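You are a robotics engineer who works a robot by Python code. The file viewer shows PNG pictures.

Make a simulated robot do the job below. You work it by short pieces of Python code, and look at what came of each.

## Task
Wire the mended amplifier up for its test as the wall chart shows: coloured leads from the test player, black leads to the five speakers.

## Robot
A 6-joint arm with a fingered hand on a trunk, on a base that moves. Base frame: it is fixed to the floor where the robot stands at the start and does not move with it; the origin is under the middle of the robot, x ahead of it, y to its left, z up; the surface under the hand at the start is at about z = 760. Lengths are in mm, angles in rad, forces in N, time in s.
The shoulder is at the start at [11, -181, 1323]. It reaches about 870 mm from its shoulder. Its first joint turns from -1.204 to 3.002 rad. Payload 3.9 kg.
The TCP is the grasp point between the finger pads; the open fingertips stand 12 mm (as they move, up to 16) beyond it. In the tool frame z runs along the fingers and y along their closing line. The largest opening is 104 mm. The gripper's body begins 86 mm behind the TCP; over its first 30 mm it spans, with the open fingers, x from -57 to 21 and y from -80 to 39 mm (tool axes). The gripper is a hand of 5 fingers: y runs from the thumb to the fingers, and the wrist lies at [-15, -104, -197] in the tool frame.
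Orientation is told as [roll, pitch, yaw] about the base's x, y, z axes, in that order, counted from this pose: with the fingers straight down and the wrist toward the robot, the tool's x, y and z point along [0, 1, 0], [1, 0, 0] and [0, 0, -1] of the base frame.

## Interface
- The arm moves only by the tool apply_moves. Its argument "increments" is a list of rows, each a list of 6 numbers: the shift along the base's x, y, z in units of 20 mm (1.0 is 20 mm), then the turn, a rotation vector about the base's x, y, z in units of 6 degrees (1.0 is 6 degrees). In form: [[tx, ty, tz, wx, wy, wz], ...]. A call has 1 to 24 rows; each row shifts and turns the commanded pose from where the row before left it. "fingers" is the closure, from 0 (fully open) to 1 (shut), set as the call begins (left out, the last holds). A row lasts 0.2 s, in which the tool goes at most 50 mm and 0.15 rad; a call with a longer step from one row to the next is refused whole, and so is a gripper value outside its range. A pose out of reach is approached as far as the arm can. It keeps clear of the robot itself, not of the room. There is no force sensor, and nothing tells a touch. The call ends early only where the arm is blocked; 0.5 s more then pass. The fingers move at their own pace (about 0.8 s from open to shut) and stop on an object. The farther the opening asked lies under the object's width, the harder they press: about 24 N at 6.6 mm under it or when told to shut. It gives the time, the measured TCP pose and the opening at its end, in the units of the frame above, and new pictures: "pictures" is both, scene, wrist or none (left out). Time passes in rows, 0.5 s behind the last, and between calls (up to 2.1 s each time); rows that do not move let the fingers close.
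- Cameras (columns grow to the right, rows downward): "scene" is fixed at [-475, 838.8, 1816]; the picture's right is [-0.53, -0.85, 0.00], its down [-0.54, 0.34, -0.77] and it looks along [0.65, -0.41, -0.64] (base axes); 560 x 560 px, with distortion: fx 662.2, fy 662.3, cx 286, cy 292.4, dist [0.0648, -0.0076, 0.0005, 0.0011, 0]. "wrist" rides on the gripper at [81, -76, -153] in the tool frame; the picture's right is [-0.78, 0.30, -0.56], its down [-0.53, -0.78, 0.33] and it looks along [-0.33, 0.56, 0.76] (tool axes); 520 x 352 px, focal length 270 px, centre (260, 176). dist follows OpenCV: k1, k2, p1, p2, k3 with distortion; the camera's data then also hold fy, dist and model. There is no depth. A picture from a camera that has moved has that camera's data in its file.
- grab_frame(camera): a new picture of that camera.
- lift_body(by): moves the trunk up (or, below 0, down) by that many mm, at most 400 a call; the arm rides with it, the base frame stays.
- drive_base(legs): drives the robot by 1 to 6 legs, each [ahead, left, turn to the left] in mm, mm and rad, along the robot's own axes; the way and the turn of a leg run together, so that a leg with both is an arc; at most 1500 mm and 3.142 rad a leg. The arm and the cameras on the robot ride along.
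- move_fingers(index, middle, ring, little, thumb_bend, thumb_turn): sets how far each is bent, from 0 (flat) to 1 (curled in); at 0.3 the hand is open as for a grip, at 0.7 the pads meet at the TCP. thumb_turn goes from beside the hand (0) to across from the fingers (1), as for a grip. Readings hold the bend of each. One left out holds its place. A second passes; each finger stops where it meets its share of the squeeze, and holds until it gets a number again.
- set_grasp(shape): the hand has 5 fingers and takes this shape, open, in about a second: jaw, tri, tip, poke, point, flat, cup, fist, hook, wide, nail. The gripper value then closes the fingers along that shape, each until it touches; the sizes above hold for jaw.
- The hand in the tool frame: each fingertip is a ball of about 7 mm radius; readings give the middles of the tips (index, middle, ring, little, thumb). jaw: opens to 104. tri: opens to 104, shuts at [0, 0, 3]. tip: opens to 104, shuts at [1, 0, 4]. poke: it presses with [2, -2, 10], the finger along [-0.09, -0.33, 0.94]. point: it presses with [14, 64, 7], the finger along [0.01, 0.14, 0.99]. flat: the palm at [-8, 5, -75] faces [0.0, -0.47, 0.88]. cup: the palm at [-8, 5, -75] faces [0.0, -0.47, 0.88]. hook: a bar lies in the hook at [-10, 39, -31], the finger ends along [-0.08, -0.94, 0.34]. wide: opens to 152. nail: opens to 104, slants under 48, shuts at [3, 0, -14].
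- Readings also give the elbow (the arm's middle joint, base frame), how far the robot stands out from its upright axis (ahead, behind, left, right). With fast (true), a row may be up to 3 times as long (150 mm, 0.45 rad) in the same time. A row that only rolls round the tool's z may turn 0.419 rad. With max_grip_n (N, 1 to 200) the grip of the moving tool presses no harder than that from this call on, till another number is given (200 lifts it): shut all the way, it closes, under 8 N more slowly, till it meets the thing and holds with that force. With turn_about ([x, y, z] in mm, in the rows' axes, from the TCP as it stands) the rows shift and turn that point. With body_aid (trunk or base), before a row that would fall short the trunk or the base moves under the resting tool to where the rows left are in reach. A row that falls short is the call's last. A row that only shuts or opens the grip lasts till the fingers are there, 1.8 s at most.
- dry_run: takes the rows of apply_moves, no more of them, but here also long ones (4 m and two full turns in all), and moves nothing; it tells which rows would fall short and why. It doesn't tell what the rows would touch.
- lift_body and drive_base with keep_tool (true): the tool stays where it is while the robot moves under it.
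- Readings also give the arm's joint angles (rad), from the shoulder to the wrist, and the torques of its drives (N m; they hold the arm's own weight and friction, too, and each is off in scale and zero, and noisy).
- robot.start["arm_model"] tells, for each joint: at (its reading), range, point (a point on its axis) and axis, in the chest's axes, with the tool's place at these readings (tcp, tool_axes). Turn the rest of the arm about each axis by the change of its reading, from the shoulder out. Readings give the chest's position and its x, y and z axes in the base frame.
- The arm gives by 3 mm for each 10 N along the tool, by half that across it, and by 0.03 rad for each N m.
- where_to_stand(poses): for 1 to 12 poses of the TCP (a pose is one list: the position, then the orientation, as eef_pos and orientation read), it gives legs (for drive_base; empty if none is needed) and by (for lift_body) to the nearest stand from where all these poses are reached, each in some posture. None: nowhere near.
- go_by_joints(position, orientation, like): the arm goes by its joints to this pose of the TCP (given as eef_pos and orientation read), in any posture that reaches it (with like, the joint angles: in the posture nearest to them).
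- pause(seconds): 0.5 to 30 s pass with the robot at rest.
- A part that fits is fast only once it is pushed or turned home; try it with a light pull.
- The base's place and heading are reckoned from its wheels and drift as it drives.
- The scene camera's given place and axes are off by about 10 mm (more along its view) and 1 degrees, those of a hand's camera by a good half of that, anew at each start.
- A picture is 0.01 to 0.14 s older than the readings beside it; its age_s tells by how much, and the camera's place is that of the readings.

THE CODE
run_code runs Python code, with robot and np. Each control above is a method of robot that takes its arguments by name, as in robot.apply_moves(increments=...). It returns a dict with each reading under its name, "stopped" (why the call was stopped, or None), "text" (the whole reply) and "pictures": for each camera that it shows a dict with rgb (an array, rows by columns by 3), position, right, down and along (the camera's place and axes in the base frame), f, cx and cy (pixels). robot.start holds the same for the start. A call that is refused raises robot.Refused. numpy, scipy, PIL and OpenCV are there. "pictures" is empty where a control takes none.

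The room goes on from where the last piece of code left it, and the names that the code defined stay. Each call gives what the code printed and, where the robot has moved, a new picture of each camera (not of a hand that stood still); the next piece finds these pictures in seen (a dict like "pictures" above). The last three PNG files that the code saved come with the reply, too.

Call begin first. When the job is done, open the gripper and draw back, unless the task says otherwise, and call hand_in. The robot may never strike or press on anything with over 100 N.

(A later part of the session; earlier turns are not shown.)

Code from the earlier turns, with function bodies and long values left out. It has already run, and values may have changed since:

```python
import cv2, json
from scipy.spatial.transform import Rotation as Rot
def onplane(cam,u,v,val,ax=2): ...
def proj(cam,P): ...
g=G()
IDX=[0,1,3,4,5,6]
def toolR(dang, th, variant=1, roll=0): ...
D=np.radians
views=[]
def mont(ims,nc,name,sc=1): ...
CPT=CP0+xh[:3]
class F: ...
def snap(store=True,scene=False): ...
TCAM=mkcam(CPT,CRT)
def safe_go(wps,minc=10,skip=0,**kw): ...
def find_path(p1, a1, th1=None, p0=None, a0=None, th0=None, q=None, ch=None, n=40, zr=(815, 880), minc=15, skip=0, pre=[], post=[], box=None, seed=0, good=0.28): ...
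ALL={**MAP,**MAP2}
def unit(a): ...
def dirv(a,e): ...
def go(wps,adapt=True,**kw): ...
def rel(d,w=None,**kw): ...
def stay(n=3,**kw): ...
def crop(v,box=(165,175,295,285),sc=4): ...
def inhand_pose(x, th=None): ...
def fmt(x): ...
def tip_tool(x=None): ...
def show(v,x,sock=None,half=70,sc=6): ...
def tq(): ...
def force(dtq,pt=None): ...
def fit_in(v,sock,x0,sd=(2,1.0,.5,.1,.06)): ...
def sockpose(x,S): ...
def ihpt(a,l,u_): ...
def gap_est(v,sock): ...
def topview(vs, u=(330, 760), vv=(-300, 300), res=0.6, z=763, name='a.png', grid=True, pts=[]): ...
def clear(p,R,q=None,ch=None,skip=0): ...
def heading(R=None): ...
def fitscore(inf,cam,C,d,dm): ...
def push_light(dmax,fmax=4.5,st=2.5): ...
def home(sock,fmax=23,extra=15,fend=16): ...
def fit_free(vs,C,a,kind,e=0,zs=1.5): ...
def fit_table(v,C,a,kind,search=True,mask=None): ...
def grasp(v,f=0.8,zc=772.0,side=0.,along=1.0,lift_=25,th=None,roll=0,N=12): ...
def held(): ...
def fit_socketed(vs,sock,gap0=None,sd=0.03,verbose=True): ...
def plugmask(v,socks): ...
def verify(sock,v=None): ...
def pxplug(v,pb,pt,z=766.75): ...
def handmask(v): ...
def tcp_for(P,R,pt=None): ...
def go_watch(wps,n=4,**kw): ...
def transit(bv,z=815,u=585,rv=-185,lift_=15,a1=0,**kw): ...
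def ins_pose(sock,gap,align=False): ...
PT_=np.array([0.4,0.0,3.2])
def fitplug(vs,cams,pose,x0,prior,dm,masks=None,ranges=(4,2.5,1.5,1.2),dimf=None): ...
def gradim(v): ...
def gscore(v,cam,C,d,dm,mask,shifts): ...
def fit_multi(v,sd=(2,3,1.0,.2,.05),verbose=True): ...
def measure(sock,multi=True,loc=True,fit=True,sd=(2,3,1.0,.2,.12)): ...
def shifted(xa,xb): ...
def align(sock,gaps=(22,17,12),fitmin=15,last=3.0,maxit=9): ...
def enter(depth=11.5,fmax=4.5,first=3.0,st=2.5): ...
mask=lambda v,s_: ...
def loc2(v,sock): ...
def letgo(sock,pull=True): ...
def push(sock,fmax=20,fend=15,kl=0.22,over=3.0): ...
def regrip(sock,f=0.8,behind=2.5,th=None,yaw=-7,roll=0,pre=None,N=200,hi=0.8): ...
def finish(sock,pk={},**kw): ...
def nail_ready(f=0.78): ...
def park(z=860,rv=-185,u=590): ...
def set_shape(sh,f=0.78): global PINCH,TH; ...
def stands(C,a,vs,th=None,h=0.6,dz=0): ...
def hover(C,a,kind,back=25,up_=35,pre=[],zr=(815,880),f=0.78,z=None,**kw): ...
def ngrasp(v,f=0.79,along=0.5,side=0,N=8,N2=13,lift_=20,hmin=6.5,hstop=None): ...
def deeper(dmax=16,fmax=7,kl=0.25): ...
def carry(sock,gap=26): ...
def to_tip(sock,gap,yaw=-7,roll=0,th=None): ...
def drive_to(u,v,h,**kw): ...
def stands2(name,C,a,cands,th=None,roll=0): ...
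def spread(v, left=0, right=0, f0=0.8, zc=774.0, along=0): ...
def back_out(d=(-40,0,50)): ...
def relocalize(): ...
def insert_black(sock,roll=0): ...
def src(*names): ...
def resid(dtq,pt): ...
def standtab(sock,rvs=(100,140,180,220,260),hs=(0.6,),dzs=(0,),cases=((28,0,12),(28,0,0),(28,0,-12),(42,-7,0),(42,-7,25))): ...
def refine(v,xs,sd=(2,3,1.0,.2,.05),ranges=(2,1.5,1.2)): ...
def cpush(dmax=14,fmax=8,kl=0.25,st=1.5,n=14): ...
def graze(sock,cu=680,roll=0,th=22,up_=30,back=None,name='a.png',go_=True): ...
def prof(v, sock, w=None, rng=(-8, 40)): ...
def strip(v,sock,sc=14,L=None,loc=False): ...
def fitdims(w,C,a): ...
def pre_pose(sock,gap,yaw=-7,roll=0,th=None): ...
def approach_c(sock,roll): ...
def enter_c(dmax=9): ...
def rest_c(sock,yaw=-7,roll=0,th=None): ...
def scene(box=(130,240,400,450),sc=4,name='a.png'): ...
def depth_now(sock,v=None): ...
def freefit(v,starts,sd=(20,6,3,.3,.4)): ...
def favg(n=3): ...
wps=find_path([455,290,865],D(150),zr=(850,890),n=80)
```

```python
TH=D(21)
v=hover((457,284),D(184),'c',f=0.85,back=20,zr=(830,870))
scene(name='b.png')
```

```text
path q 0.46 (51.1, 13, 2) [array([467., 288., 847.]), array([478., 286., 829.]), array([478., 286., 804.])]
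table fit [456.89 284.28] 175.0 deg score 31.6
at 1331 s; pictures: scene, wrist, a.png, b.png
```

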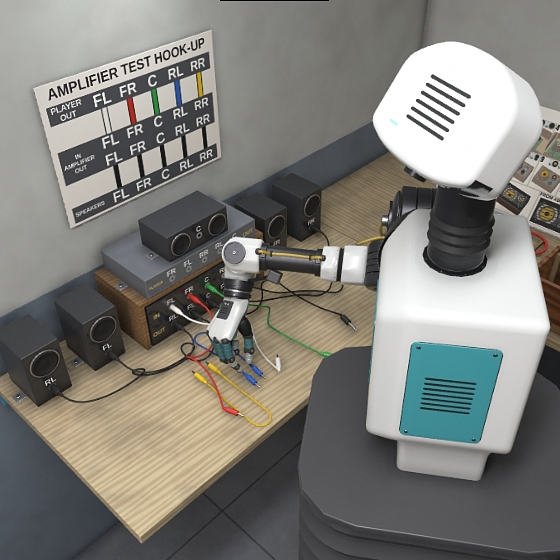

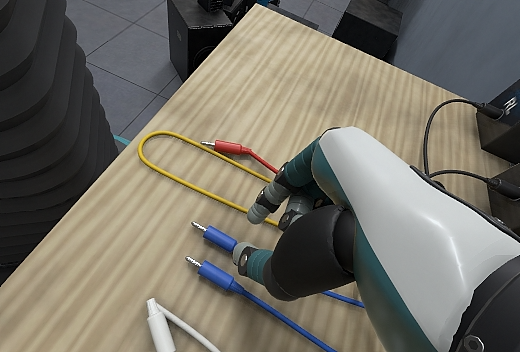

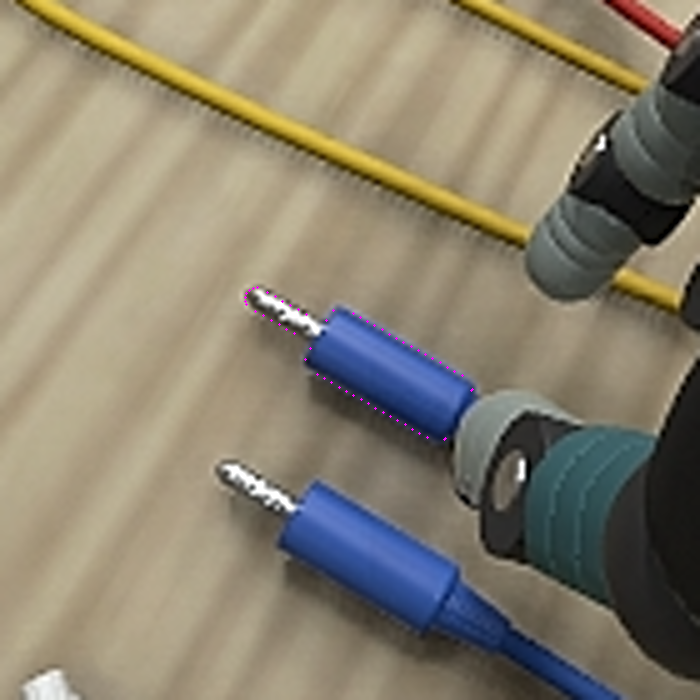

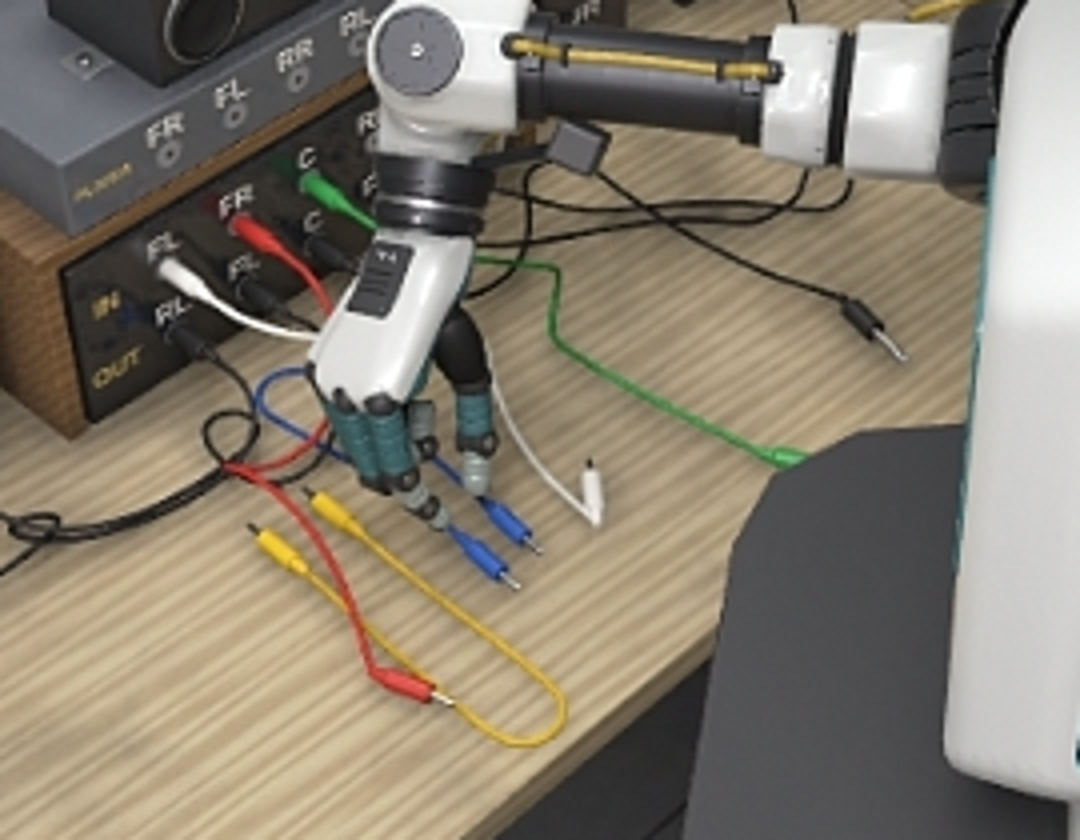

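```python
def slide(v,d,da=0,f=0.86,zc=771.3,N=8,lift_=3,side=0):
    C,a,kind=g.tgt;R=toolR(a,TH);w=Rot.from_matrix(R@g.cR.T).as_rotvec();pt=np.array([0.3,-0.3,3.7])
    T_=lambda C:C+dirv(a+np.pi/2,0)*side-R@pt
    e=T_(C)-v['p'];zt=(v['p'][2]+g.cp[2])/2
    rel([e[0],e[1],zc+17-zt],w,step=15,hold=1,fingers=f);va=snap();C2,a2=fit_table(va,C,a,kind,search=False);e=T_(C2)-va['p']
    if np.linalg.norm(e[:2])>3.5: raise RuntimeError('fit disagrees')
    rel([e[0]*.8,e[1]*.8,-6],step=6);T=tq();rel([0,0,-11],step=3,hold=1,tol=7);print(' down F',force(tq()-T,PT_));v1=snap()
    stay(6,fingers=1.0,max_grip_n=N);v2=snap();print(' shut',g.r['opening'],g.tips[[0,4]].ravel())
    rel([0,0,lift_],step=2);rel([d[0],d[1],0],[0,0,da],step=8,rstep=0.06);v3=snap();print(' slid',g.r['opening'],g.tips[[0,4]].ravel())
    rel([0,0,-lift_],step=2);stay(3,fingers=0.8);v4=snap();rel([0,0,55],step=10)
    mont([crop(w,(180,170,300,290),3) for w in (v1,v2,v3,v4)],4,'b.png');return C2+[d[0],d[1],0],a2+da
C,a=slide(v,(-62,-4),D(3))
set_shape('nail');v=hover(C,a,'c',back=30)
```

```text
table fit [457.79 284.88] 174.5 deg score 29.6
 down F [ 0.15 -0.03  2.43]
 shut 4.9 [  0.9   8.7   3.7   0.7 -12.2   3.3]
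 slid 6.7 [  0.9   8.7   3.7   1.1 -12.2   3. ]
path q 0.61 (33.3, 6, 5) [array([410., 280., 819.]), array([421., 280., 811.]), array([421., 280., 786.])]
table fit [396.53 280.36] 180.9 deg score 36.1
at 1347 s; pictures: scene, wrist, b.png, a.png
```

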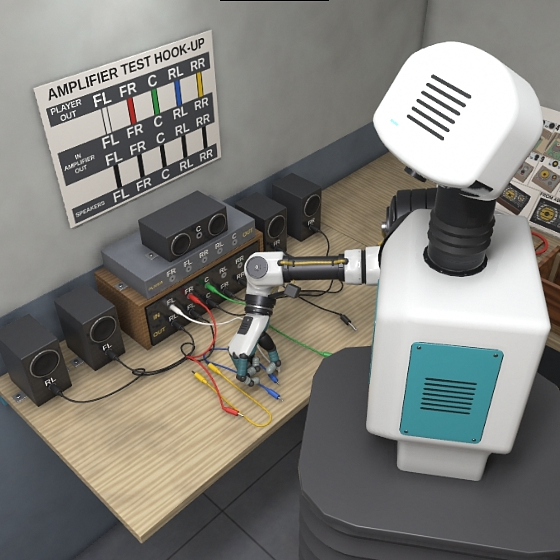

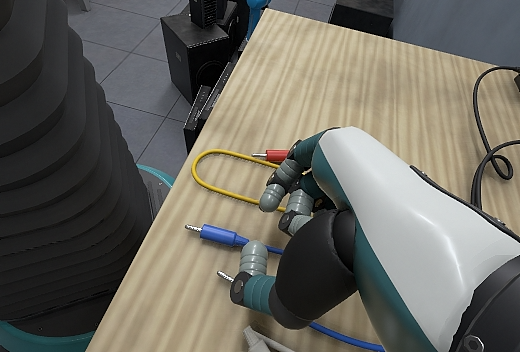

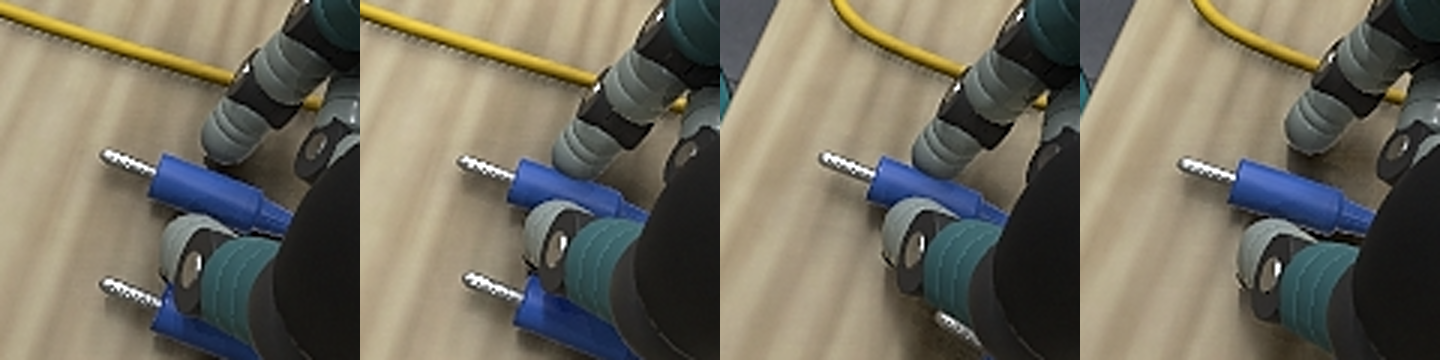

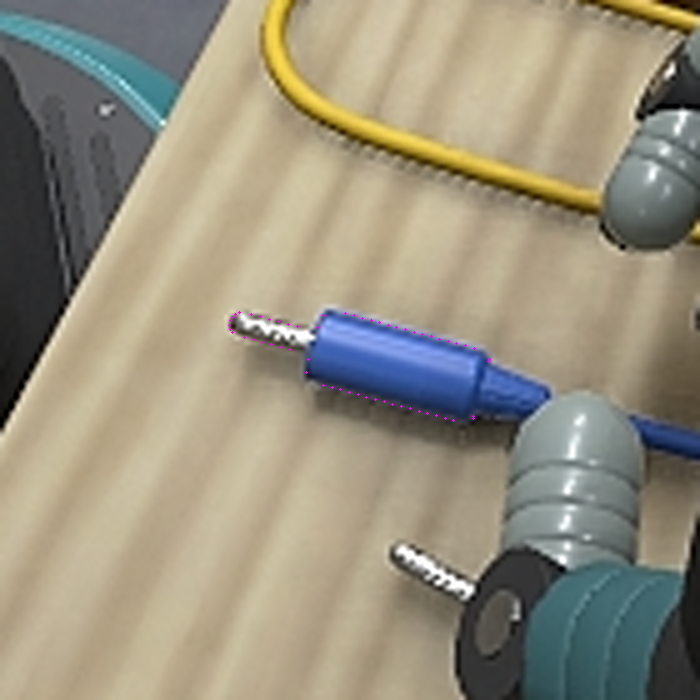

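```python
t=onplane(v['cam'],218.5,272,765.5);print(t)
assert t[0]>411
v=ngrasp(v,f=0.8);print('opening',g.r['opening'])
```

```text
[405.45 254.5  765.5 ]
Traceback (most recent call last):
  File "code162", line 2, in <module>
    assert t[0]>411
           ^^^^^^^^
AssertionError
at 1347 s; pictures: none, as the robot has not moved
```

```python
v=ngrasp(v,f=0.8,along=-0.7);print('opening',g.r['opening'])
```

```text
table fit [396.15 280.72] 181.5 deg score 24.4
 down 12.3/12.2/0.0N 11.0/10.1/-0.1N 9.6/10.1/-0.5N 8.5/8.7/0.9N 7.3/7.5/3.9N
 shut [  3.6   7.2 -13.4   2.5 -13.3 -16. ]
 on bench C [-5.72  1.   12.29] yaw 0.0 pitch 0.0 pinch [-4.21  3.05 14.41]
 lifted [  3.8   8.8 -13.4   2.6 -12.6 -14.7]
multi score 20.7 C [-6.13  3.14 12.25] yaw 3.0 pitch -0.1
opening 4.7
at 1356 s; pictures: scene, wrist, b.png
```

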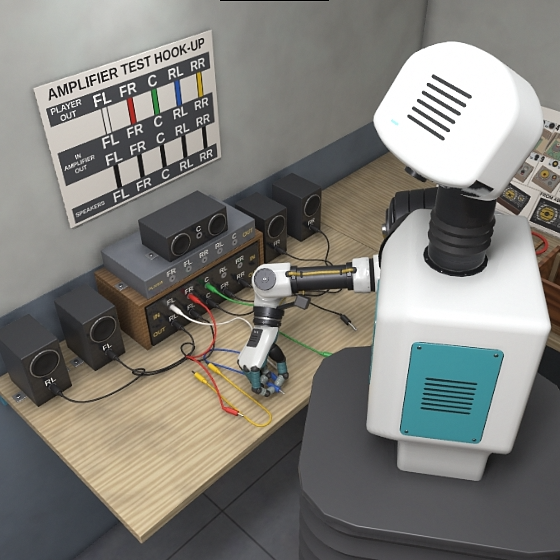

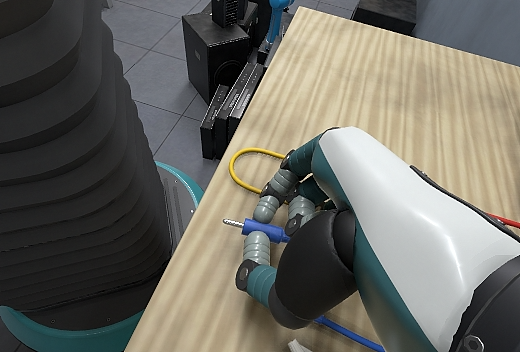

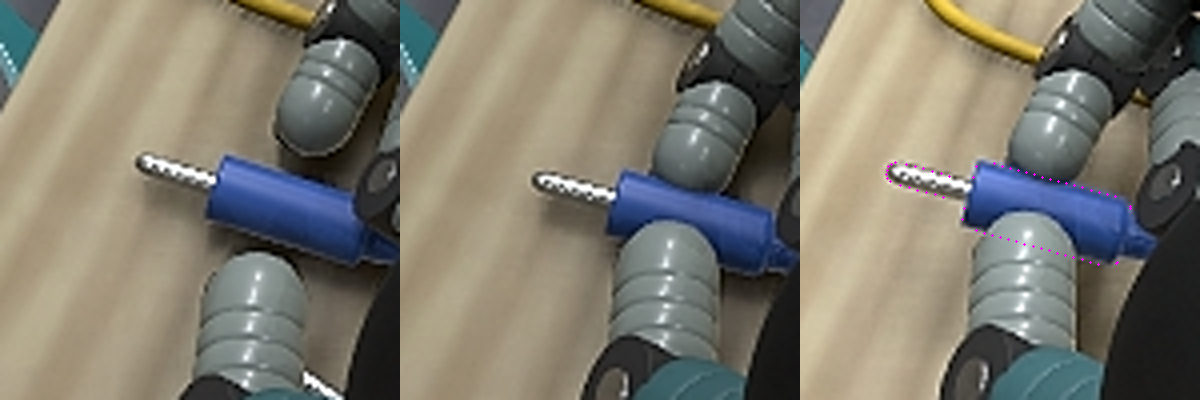

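```python
g.ih0[2]=10.3
safe_go([(np.array([395,262,815.]),toolR(D(165),TH)),(np.array([392,235,835.]),toolR(D(140),TH))],skip=2,step=15);held()
scene()
```

```text
Traceback (most recent call last):
  File "code164", line 2, in <module>
    safe_go([(np.array([395,262,815.]),toolR(D(165),TH)),(np.array([392,235,835.]),toolR(D(140),TH))],skip=2,step=15);held()
    ~~~~~~~^^^^^^^^^^^^^^^^^^^^^^^^^^^^^^^^^^^^^^^^^^^^^^^^^^^^^^^^^^^^^^^^^^^^^^^^^^^^^^^^^^^^^^^^^^^^^^^^^^^^^^^^^^
  File "code21", line 5, in safe_go
    if m<0.02 or cl[0]<minc: raise RuntimeError('unsafe plan %s %s'%(m,cl))
                             ^^^^^^^^^^^^^^^^^^^^^^^^^^^^^^^^^^^^^^^^^^^^^^
RuntimeError: unsafe plan -9 (33.8, 6, 5)
at 1356 s; pictures: none, as the robot has not moved
```

```python
safe_go([(g.cp+[0,0,20],g.cR)],skip=2,step=10)
drive_to(15,320,0.6,keep_tool=True)
safe_go([(np.array([390,265,820.]),toolR(D(170),TH)),(np.array([388,240,840.]),toolR(D(155),TH))],skip=2,step=15);held()
scene()
```

```text
base [ 15.41 313.85   0.6 ] tcp [391.21 279.67 794.03]
at 1360 s; pictures: scene, wrist, a.png
```

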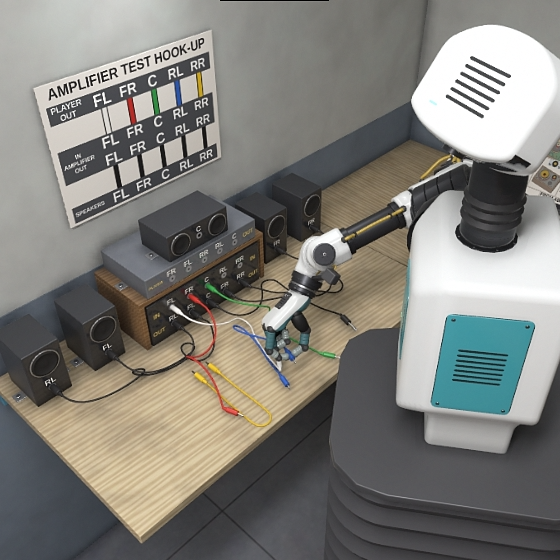

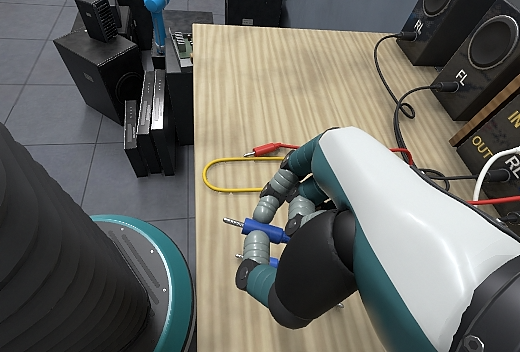

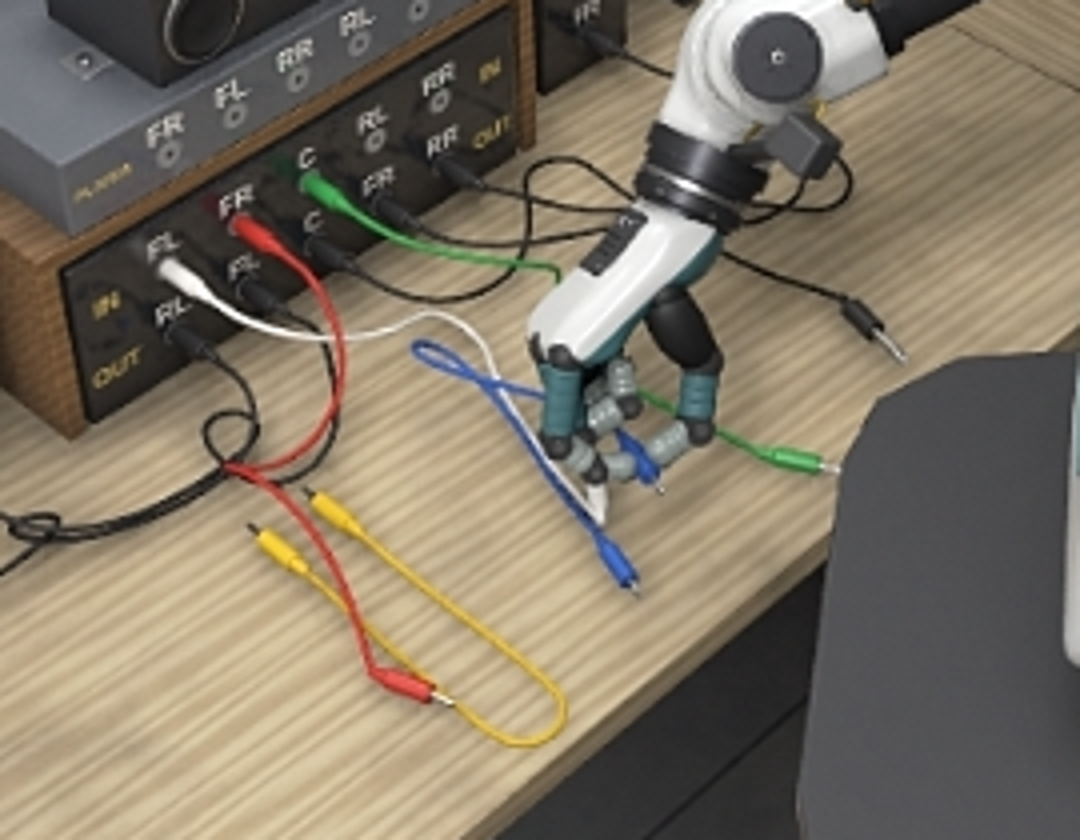

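```python
transit(None,u=560,rv=-150,z=870)
v=approach_c('IN_RL',15);print(g.r['opening'])
```

```text
path q 0.25 (86.6, 50, 20) [array([388., 239., 855.]), array([453., 317., 861.]), array([503., 178., 862.]), array([560., 164., 870.])]
    [409. 262. 857.] 140 [  3.8   8.8 -13.4   3.2 -12.7 -15.2] 4.5
    [432. 294. 860.] 119 [  3.8   8.8 -13.4   3.2 -12.7 -15.2] 4.5
    [458. 303. 862.] 98 [  3.8   8.8 -13.4   3.2 -12.7 -15.2] 4.5
    [478. 248. 860.] 78 [  3.8   8.8 -13.4   3.2 -12.7 -15.2] 4.5
    [498. 192. 862.] 57 [  3.8   8.8 -13.4   3.2 -12.7 -15.2] 4.5
    [520. 174. 863.] 36 [  3.8   8.8 -13.4   3.2 -12.7 -15.2] 4.5
    [543. 170. 866.] 15 [  3.8   8.8 -13.4   3.2 -12.7 -15.2] 4.5
    [560. 164. 868.] 0 [  3.8   8.8 -13.4   4.2 -12.6 -15.1] 4.5
loc 4 rings shift [0.02 1.32] 0.05 deg res 0.23 view dev [0.  0.  0.5] vs cmd [ 0.85  0.24 -0.5 ] [ 0.2  -0.1   0.09]
multi score 16.7 C [-5.48  2.37 10.3 ] yaw -4.8 pitch 0.9
C [-5.42  2.61 10.28] yaw -2.1 pitch 0.7 tipz 10.6 sc 18 | rings 5 0.32 tip-sock [-28.87   2.01   0.63] dir 2.6 0.5
C [-5.45  2.51 10.31] yaw 1.3 pitch 0.8 tipz 10.7 sc 14 | rings 4 0.08 tip-sock [-29.44   1.45  -0.33] dir 3.5 0.9
C [-5.34  2.87 10.31] yaw 1.2 pitch 0.8 tipz 10.7 sc 12 | rings 4 0.17 tip-sock [-28.61   0.09   0.26] dir -0.3 0.1
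C [-5.41  2.69 10.29] yaw -1.8 pitch 0.7 tipz 10.6 sc 16 | rings 3 0.02 tip-sock [-21.36  -1.97  -0.55] dir -3.2 -0.8
C [-5.5   2.89 10.29] yaw -0.2 pitch 0.7 tipz 10.6 sc 14 | rings 4 0.23 tip-sock [-26.84   1.48   0.18] dir 1.5 0.3
C [-5.42  2.71 10.3 ] yaw -2.2 pitch 0.8 tipz 10.7 sc 21 | rings 4 0.20 tip-sock [-21.61  -1.06  -0.62] dir -0.5 -0.2
 plug shifted in hand
C [-5.36  2.68 10.28] yaw -2.4 pitch 0.7 tipz 10.6 sc 19 | rings 3 0.22 tip-sock [-15.27  -0.99  -0.22] dir -0.7 -0.3
 last check: shift 2.6 px score 14
C [-5.38  2.68 10.29] yaw -2.4 pitch 0.8 tipz 10.7 sc 20 | rings 2 0.02 tip-sock [-12.1    0.34   0.11] dir -0.8 -0.2
 last check: shift 2.5 px score 15
C [-5.41  2.7  10.29] yaw -2.4 pitch 0.7 tipz 10.6 sc 19 | rings 3 0.10 tip-sock [-12.46   0.06  -1.17] dir -0.7 -0.2
 last check: shift 0.1 px score 20
(-2.1, 10, 2) cam at depth 10 [ 676.  169. 1019.]
4.5
at 1392 s; pictures: scene, wrist, c.png, a.png
```

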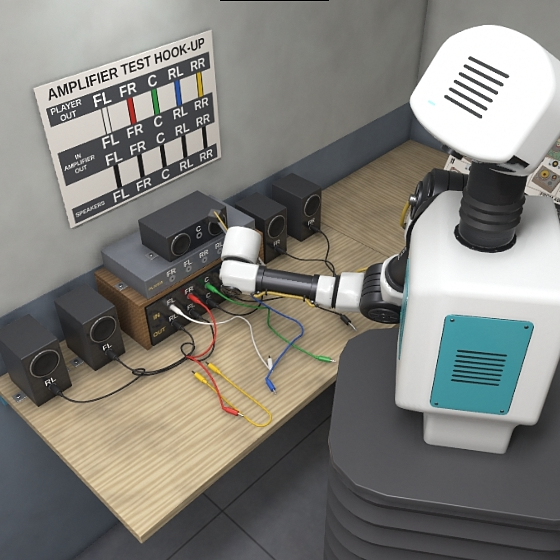

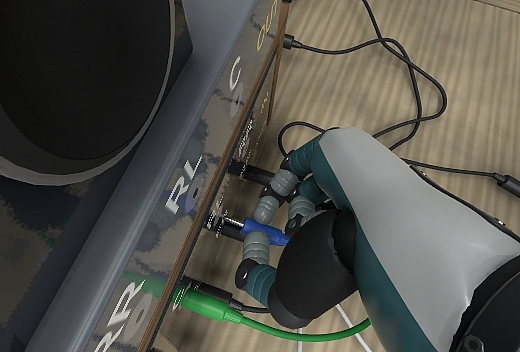

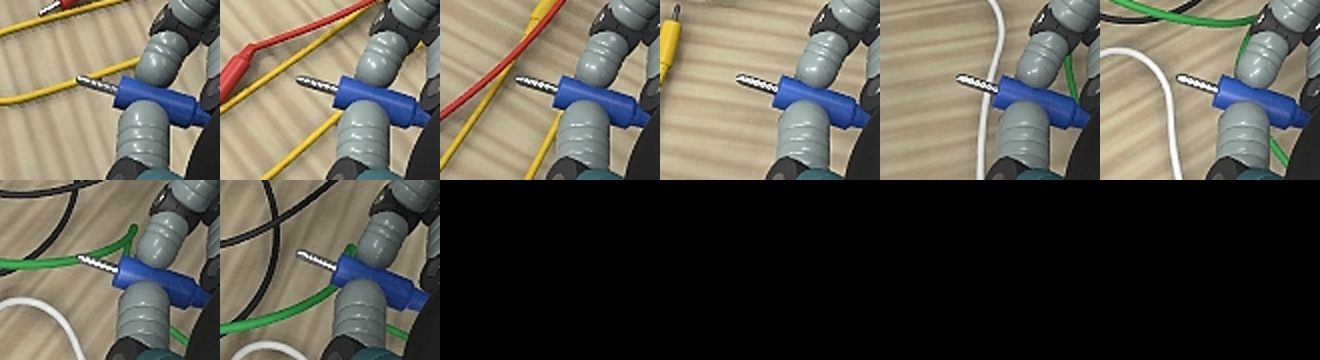

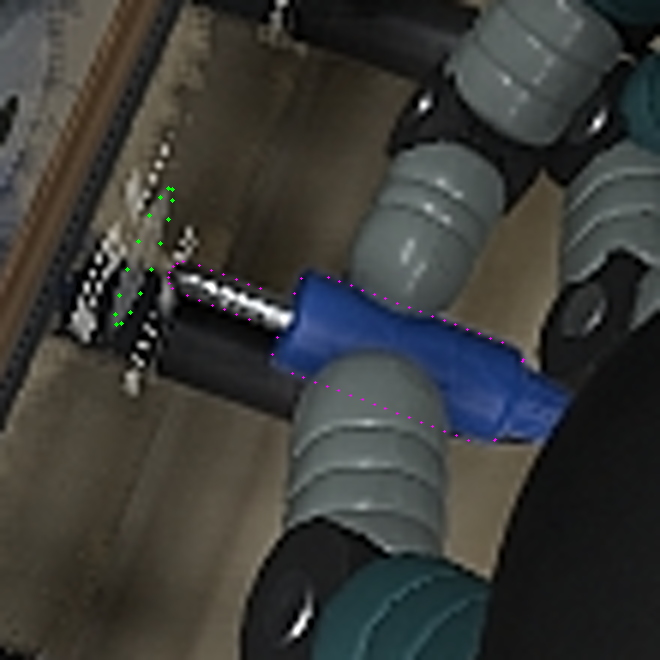

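```python
def cstep(sock,d,ims=None):
    rel(d,tol=10,rtol=4);g.dep+=d[0];g.f=f=favg(2);t,x,w=depth_now(sock)
    print(np.round(d,1),'dep %.1f real %.1f'%(g.dep,t[0]),'F',f,'slip %.1f'%(x[0]-g.ih[0]),'yaw %.1f'%np.degrees(x[3]),'op',g.r['opening'])
    if ims is not None: ims.append(crop(w,(210,195,295,255),4))
    g.real=t[0];return f,t[0]
def enter_c(sock,dmax=8.3,fmax=6.5):
    ims=[];f=np.zeros(3);lat=np.zeros(2)
    if g.dep<0: f,r=cstep(sock,[1.5-g.dep,0,0],ims)
    for i in range(9):
        dl=np.clip((f[1:]+0.08*f[0])*0.3,-.4,.4)*(-f[0]>1.5);lat+=dl
        f,r=cstep(sock,[1.5,*dl],ims)
        if r>dmax or -f[0]>fmax or g.dep>dmax+5.5: break
    mont(ims,4,'b.png');print('lat',lat)
enter_c('IN_RL')
```

```text
[4.5 0.  0. ] dep 1.5 real 1.1 F [-1.79  0.01 -0.27] slip -0.4 yaw -1.9 op 4.5
[ 1.5 -0.  -0.1] dep 3.0 real 0.6 F [-3.66 -0.08 -0.46] slip -0.9 yaw 0.9 op 3.7
[ 1.5 -0.1 -0.2] dep 4.5 real 1.3 F [-6.7   0.18 -0.32] slip -0.9 yaw -2.8 op 3.6
lat [-0.15 -0.35]
at 1395 s; pictures: scene, wrist, b.png
```

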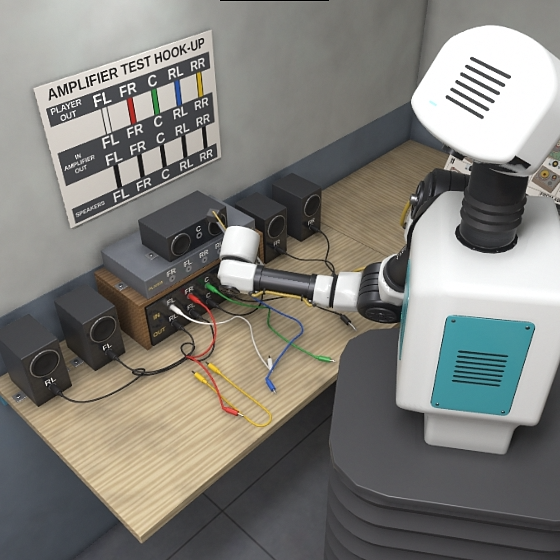

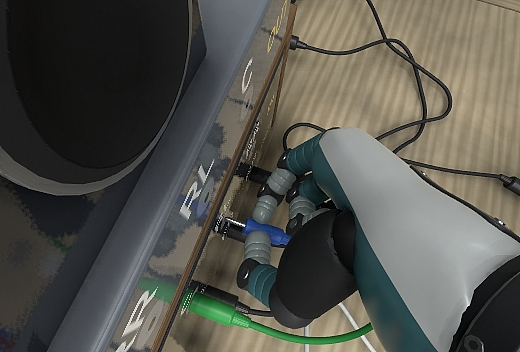

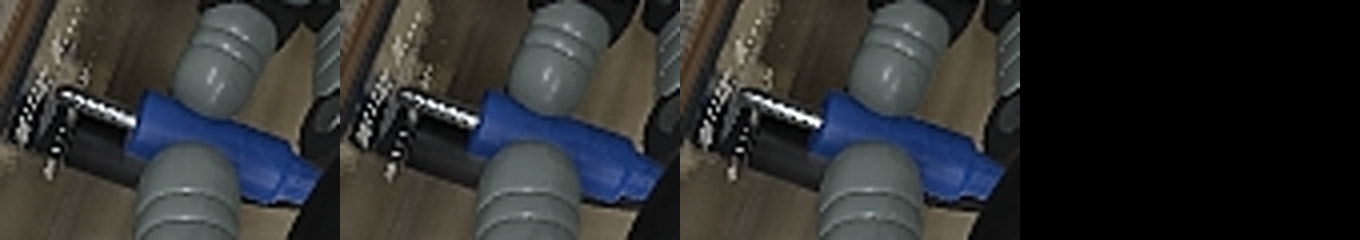

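```python
def tap(sock,offs,fstop=3.0):
    # start: pin clear of the panel (g.dep<0). offs: offsets along the view ray (mm, + up)
    e=unit((g.cp+g.cR@CPT-ALL[sock])*[0,1,1]);o0=g.off;ims=[]
    for o in offs:
        rel(e*(o-g.off),tol=10);g.off=o;g.T0=(tq()+np.array(stay(1)['joint torques'])[IDX])/2
        print('offset',o);d0=g.dep
        f,r=cstep(sock,[1.6-g.dep,0,0],ims)
        if -f[0]<fstop: f,r=cstep(sock,[1.6,0,0],ims)
        if r>2.2 and -f[0]<4: mont(ims,4,'b.png');return True
        rel([-2.5-g.dep,0,0],tol=10);g.dep=-2.5
    mont(ims,4,'b.png');return False
rel([-7.5,0,0],tol=10,step=4);g.dep-=7.5;g.off=0
v=snap();x=fit_multi(v);print(fmt(g.ih));g.ih=x
print(tap('IN_RL',(-2,-4)))
```

```text
multi score 14.5 C [-5.44  3.75 10.3 ] yaw -0.6 pitch 0.8
C [-5.41  2.7  10.29] yaw -2.4 pitch 0.7
offset -2
[4.6 0.  0. ] dep 1.6 real 1.0 F [0.13 0.21 0.01] slip -0.5 yaw -7.9 op 3.5
[1.6 0.  0. ] dep 3.2 real 2.7 F [-0.42  0.32  0.27] slip -0.2 yaw -3.0 op 3.5
True
at 1399 s; pictures: scene, wrist, b.png
```

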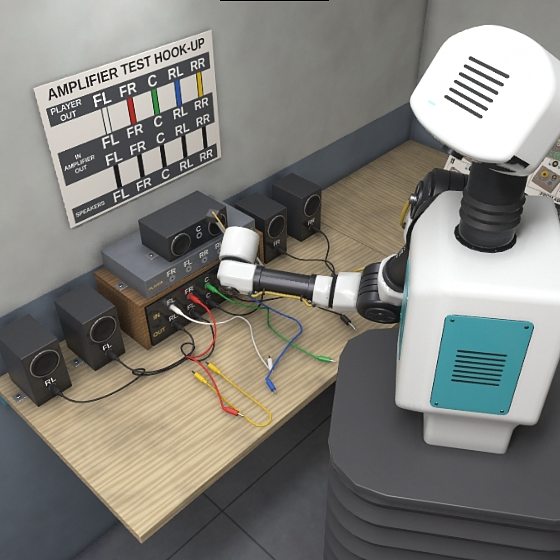

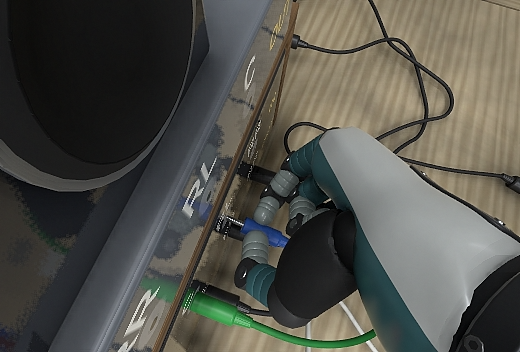

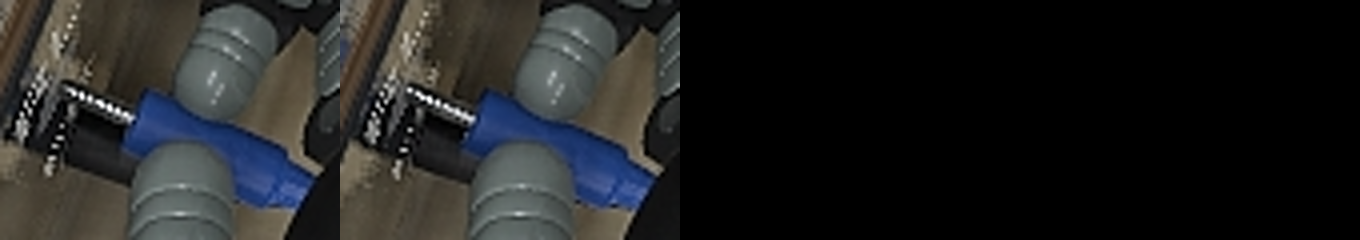

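```python
Lb=[w for w in views[-30:] if w['tips'][0][2]<-5 and abs(w['tips'][0][1]-w['tips'][4][1])<23]
print(len(Lb))
sel=[Lb[1],Lb[-8],Lb[-4],Lb[-3],Lb[-2],Lb[-1]]
mont([crop(w,(210,195,300,260),6) for w in sel],3,'b.png')
for w in sel: print(w['p'],w['tips'][[0,4]].ravel())
```

```text
21
[390.02 280.54 773.29] [  3.8   8.8 -13.4   2.6 -12.6 -14.7]
[658.63 145.12 827.73] [  3.8   8.8 -13.4   2.7 -11.7 -15. ]
[673.4  144.13 827.64] [  4.2   8.  -12.5   2.3 -11.6 -15.6]
[668.93 144.36 829.36] [  3.5   6.5 -12.9   4.5 -12.1 -15. ]
[672.95 144.62 826.14] [  3.5   6.5 -12.9   4.5 -12.1 -15. ]
[674.13 144.64 826.5 ] [  3.5   6.5 -12.9   4.5 -12.1 -15. ]
at 1399 s; pictures: b.png
```

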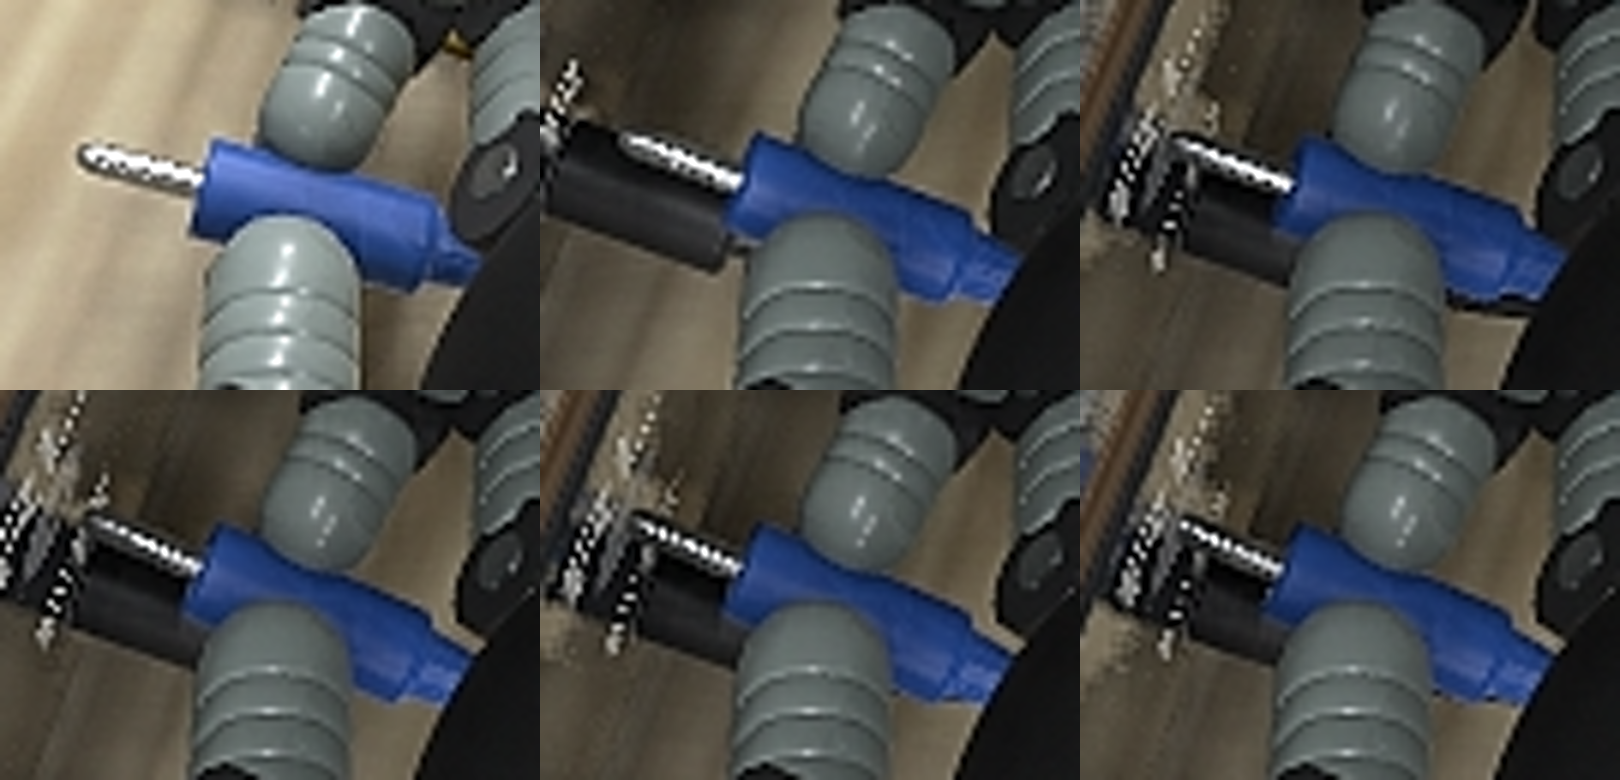

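```python
def colfit(v,x0,pin=True,sdv=(6,4,.2,.4,.008)):
    M=handmask(v).astype(np.uint8)
    best=None
    for yw in (-6,-3,0,3,6):
      for s in (-2,0):
        xs=x0+[s,0,0,D(yw),0];M2=M.copy()
        if not pin:
            C,d=inhand_pose(xs);a,b=proj(TCAM,[C+d*19,C+d*32]);cv2.line(M2,tuple(np.round(a).astype(int)),tuple(np.round(b).astype(int)),1,11)
        x,inf=fitplug([v],[TCAM],inhand_pose,xs,lambda x:(x-g.ih0)/sdv,g.dm,[M2>0],ranges=(2.5,1.5,1.2));sc=fitscore(inf,TCAM,*inhand_pose(x),g.dm)
        if best is None or sc>best[0]: best=(sc,x)
    return best
ims=[]
for w in sel[3:]:
    sc,x=colfit(w,np.array([-5.5,3,10.3,D(-6),D(.8)]));d=w['R']@inhand_pose(x)[1]
    print('%.1f'%sc,fmt(x),'world yaw %.1f pitch %.1f'%(np.degrees(np.arctan2(d[1],d[0])),np.degrees(np.arcsin(d[2]))),w['p']+w['R']@tip_tool(x)-ALL['IN_RL']);ims.append(show(w,x,None,36,7))
mont(ims,3,'b.png')
```

```text
16.2 C [-5.44  3.5  10.31] yaw -2.9 pitch 0.9 world yaw -1.3 pitch -0.1 [-2.34  0.31  0.19]
15.9 C [-5.77  3.3  10.3 ] yaw -5.5 pitch 0.9 world yaw -3.7 pitch -0.9 [ 1.33 -0.74 -3.44]
13.7 C [-5.7   3.43 10.29] yaw -3.4 pitch 0.8 world yaw -1.7 pitch -0.4 [ 2.59  0.34 -2.83]
at 1399 s; pictures: b.png
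```

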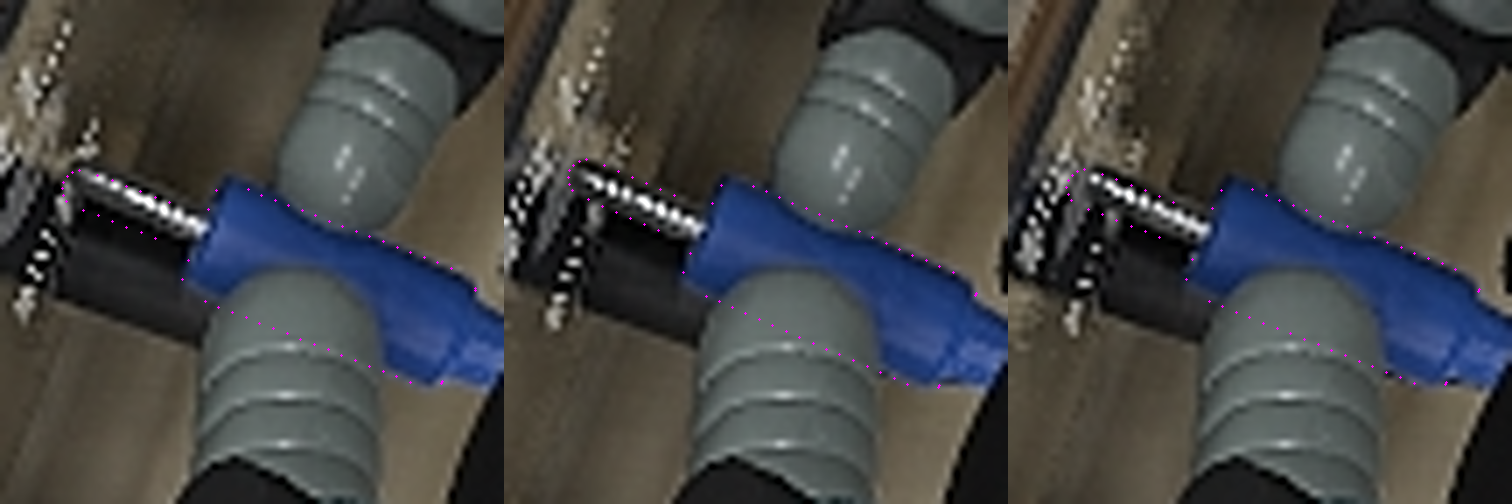

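```python
g.ih=np.array([-5.7,3.3,10.3,D(-4),D(.8)]);ims=[]
for d in ((0.7,-.4,.8),(0.7,-.4,.8),(0.8,-.3,.7)): f,r=cstep('IN_RL',d,ims)
for i in range(5):
    if r>8.2 or -f[0]>6: break
    f,r=cstep('IN_RL',(1.4,0,0),ims)
mont(ims,4,'b.png')
```

```text
[ 0.7 -0.4  0.8] dep 3.9 real 4.0 F [-2.77  1.09  0.51] slip -0.2 yaw -3.3 op 3.5
[ 0.7 -0.4  0.8] dep 4.6 real 4.3 F [-2.47  1.13  0.6 ] slip -0.6 yaw -0.2 op 3.5
[ 0.8 -0.3  0.7] dep 5.4 real 4.6 F [-2.79  0.5  -0.31] slip -1.2 yaw -0.7 op 3.2
[1.4 0.  0. ] dep 6.8 real 4.6 F [-3.42  0.15 -0.63] slip -1.0 yaw -2.0 op 3.0
[1.4 0.  0. ] dep 8.2 real 6.0 F [-4.43  0.26 -0.76] slip -1.7 yaw -0.3 op 3.0
[1.4 0.  0. ] dep 9.6 real 9.4 F [-3.66  0.59 -0.71] slip 0.2 yaw -1.9 op 3.0
at 1405 s; pictures: scene, wrist, b.png
```

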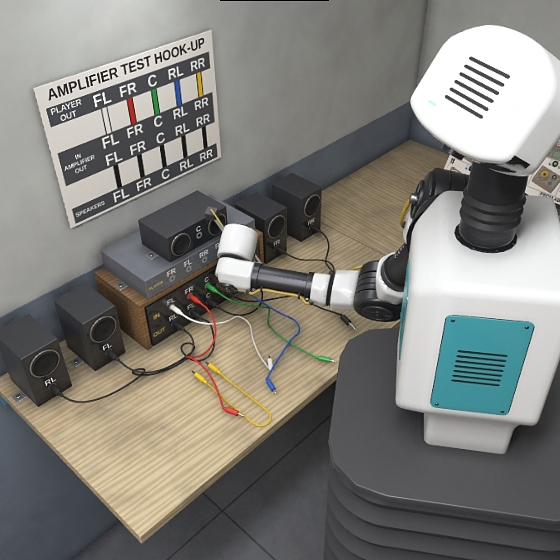

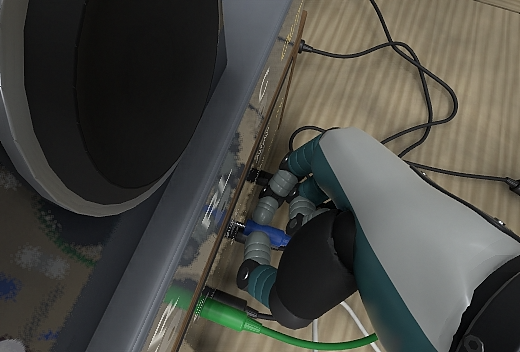

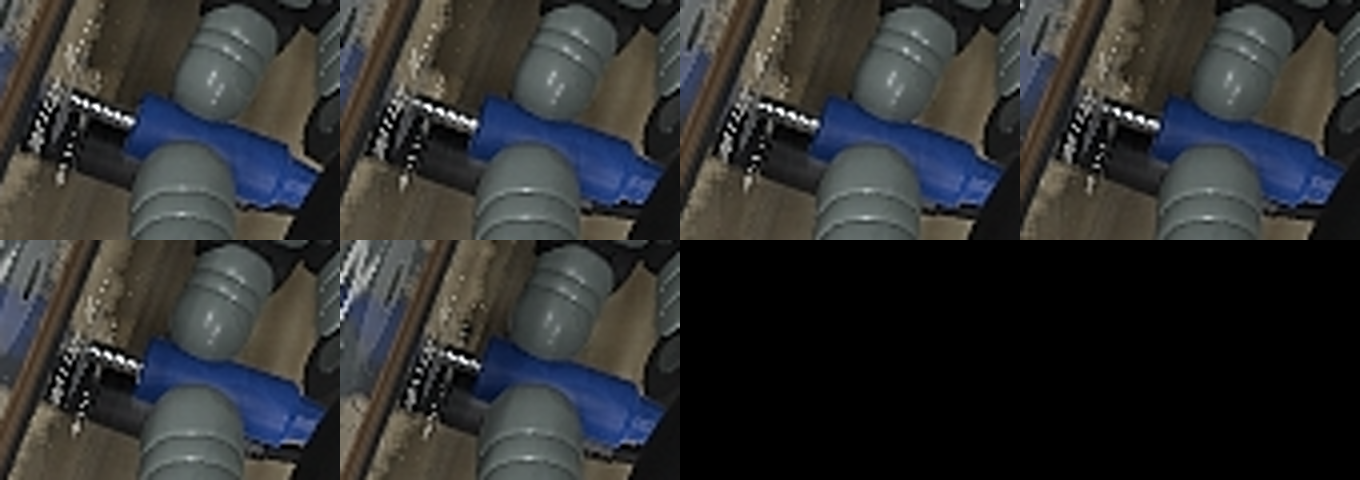

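```python
f,r=cstep('IN_RL',(1.4,0,-.2))
if -f[0]<5.5: f,r=cstep('IN_RL',(1.2,0,0))
x=rest_c('IN_RL')
```

```text
[ 1.4  0.  -0.2] dep 11.0 real 9.4 F [-6.84  1.06 -0.24] slip 0.0 yaw -1.5 op 3.0
gap 6.7 yaw 1.4 pitch 2.7 [ 0.   -0.1   0.03] score 63 next best 47 at 3.3
 before closing, error [ 0.68 -0.16 -0.13]
 regrip sep 18.4 [ 2.3  9.7  4.3  0.  -8.7  2. ] [ 0.59 -0.22  0.08]
  push adv:moved/F 4:1.7/4N 6:3.7/6N 10:3.8/10N 12:7.1/8N 14:9.0/10N 16:9.2/14N 18:10.7/15N 20:14.0/12N lat [1.26 0.7 ] F [-11.86   1.53   4.21] [ 2.   9.1  3.2 -6.5 -7.9  0.5]
  pull [ 2.76 -0.34  6.4 ]
 rings 3 res 0.08 dev [ 0.28  1.34 -0.59]
gap -1.1 yaw -0.3 pitch 0.2 [ 0.    0.2  -0.35] score 29 next best 24 at 3.7
 GAP IN_RL -1.10 [-0.98  0.49] [ 0.    0.11 -0.05]
DONE IN_RL
at 1434 s; pictures: scene, wrist, c.png
```

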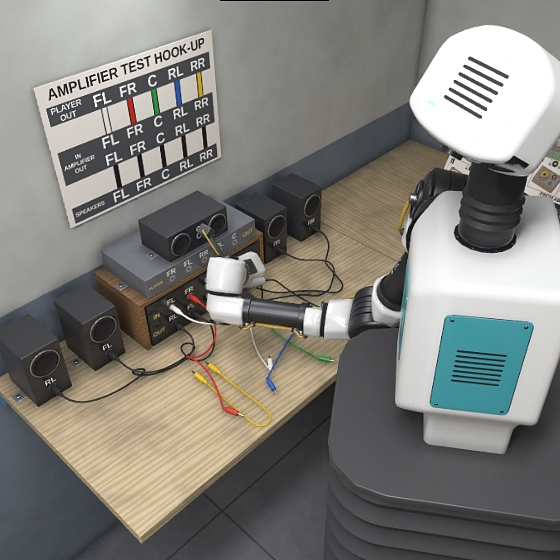

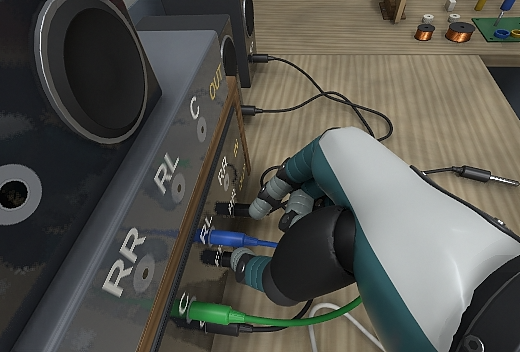

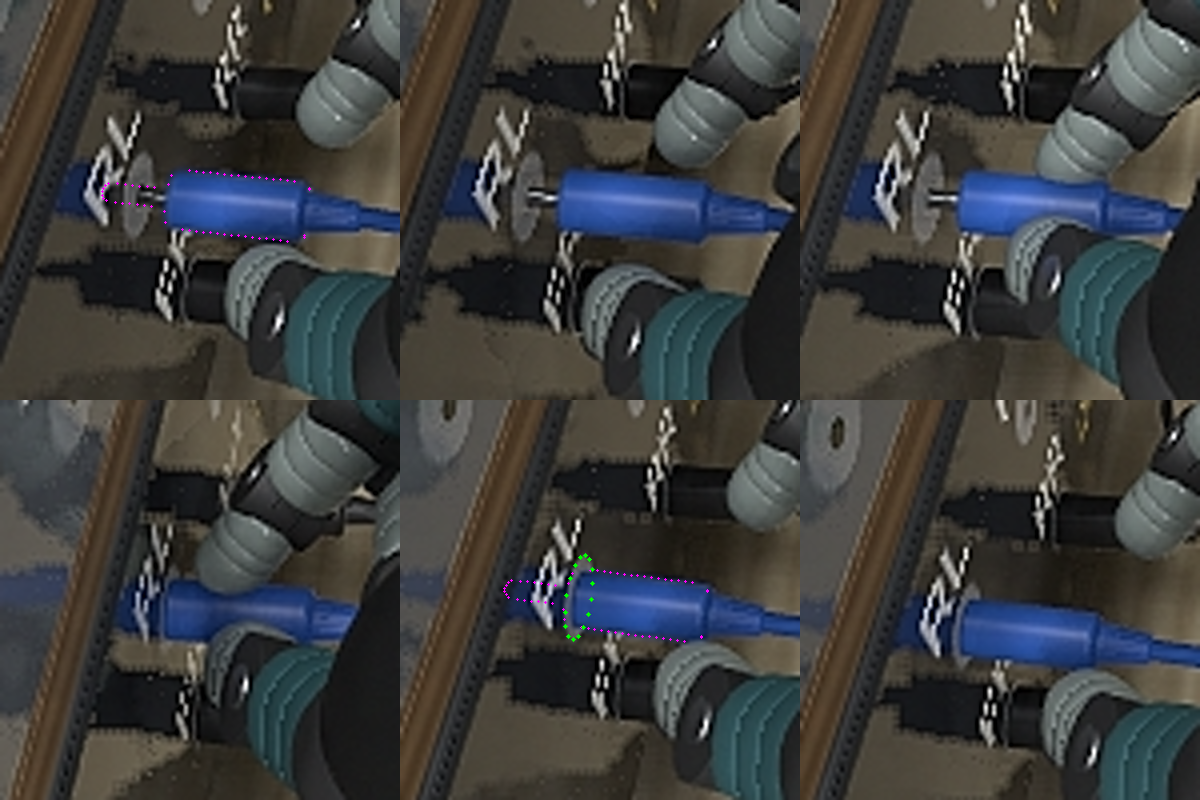

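```python
back_out((-25,25,22));stay(2);F.obs=[];v=relocalize();w=dict(v);w['cam']=v['camm']
mont([strip(w,n,L=25.3) for n in ('IN_RL','IN_C','IN_FR','OUT_RR')],2,'b.png');verify('IN_RL',v);
```

```text
loc 6 rings shift [-1.1   0.68] -0.01 deg res 0.07 view dev [-0.    0.   -0.06] vs cmd [ 0.32  0.3  -0.19] [0.07 0.09 0.19]
 rings 6 res 0.07 dev [-0.01  0.01 -0.04]
gap 0.2 yaw -0.2 pitch 0.1 [ 0.    0.28 -0.28] score 37 next best 27 at 4.6
 GAP IN_RL 0.27 [-0.85  0.47] [ 0.    0.11 -0.06]
at 1436 s; pictures: scene, wrist, b.png
```

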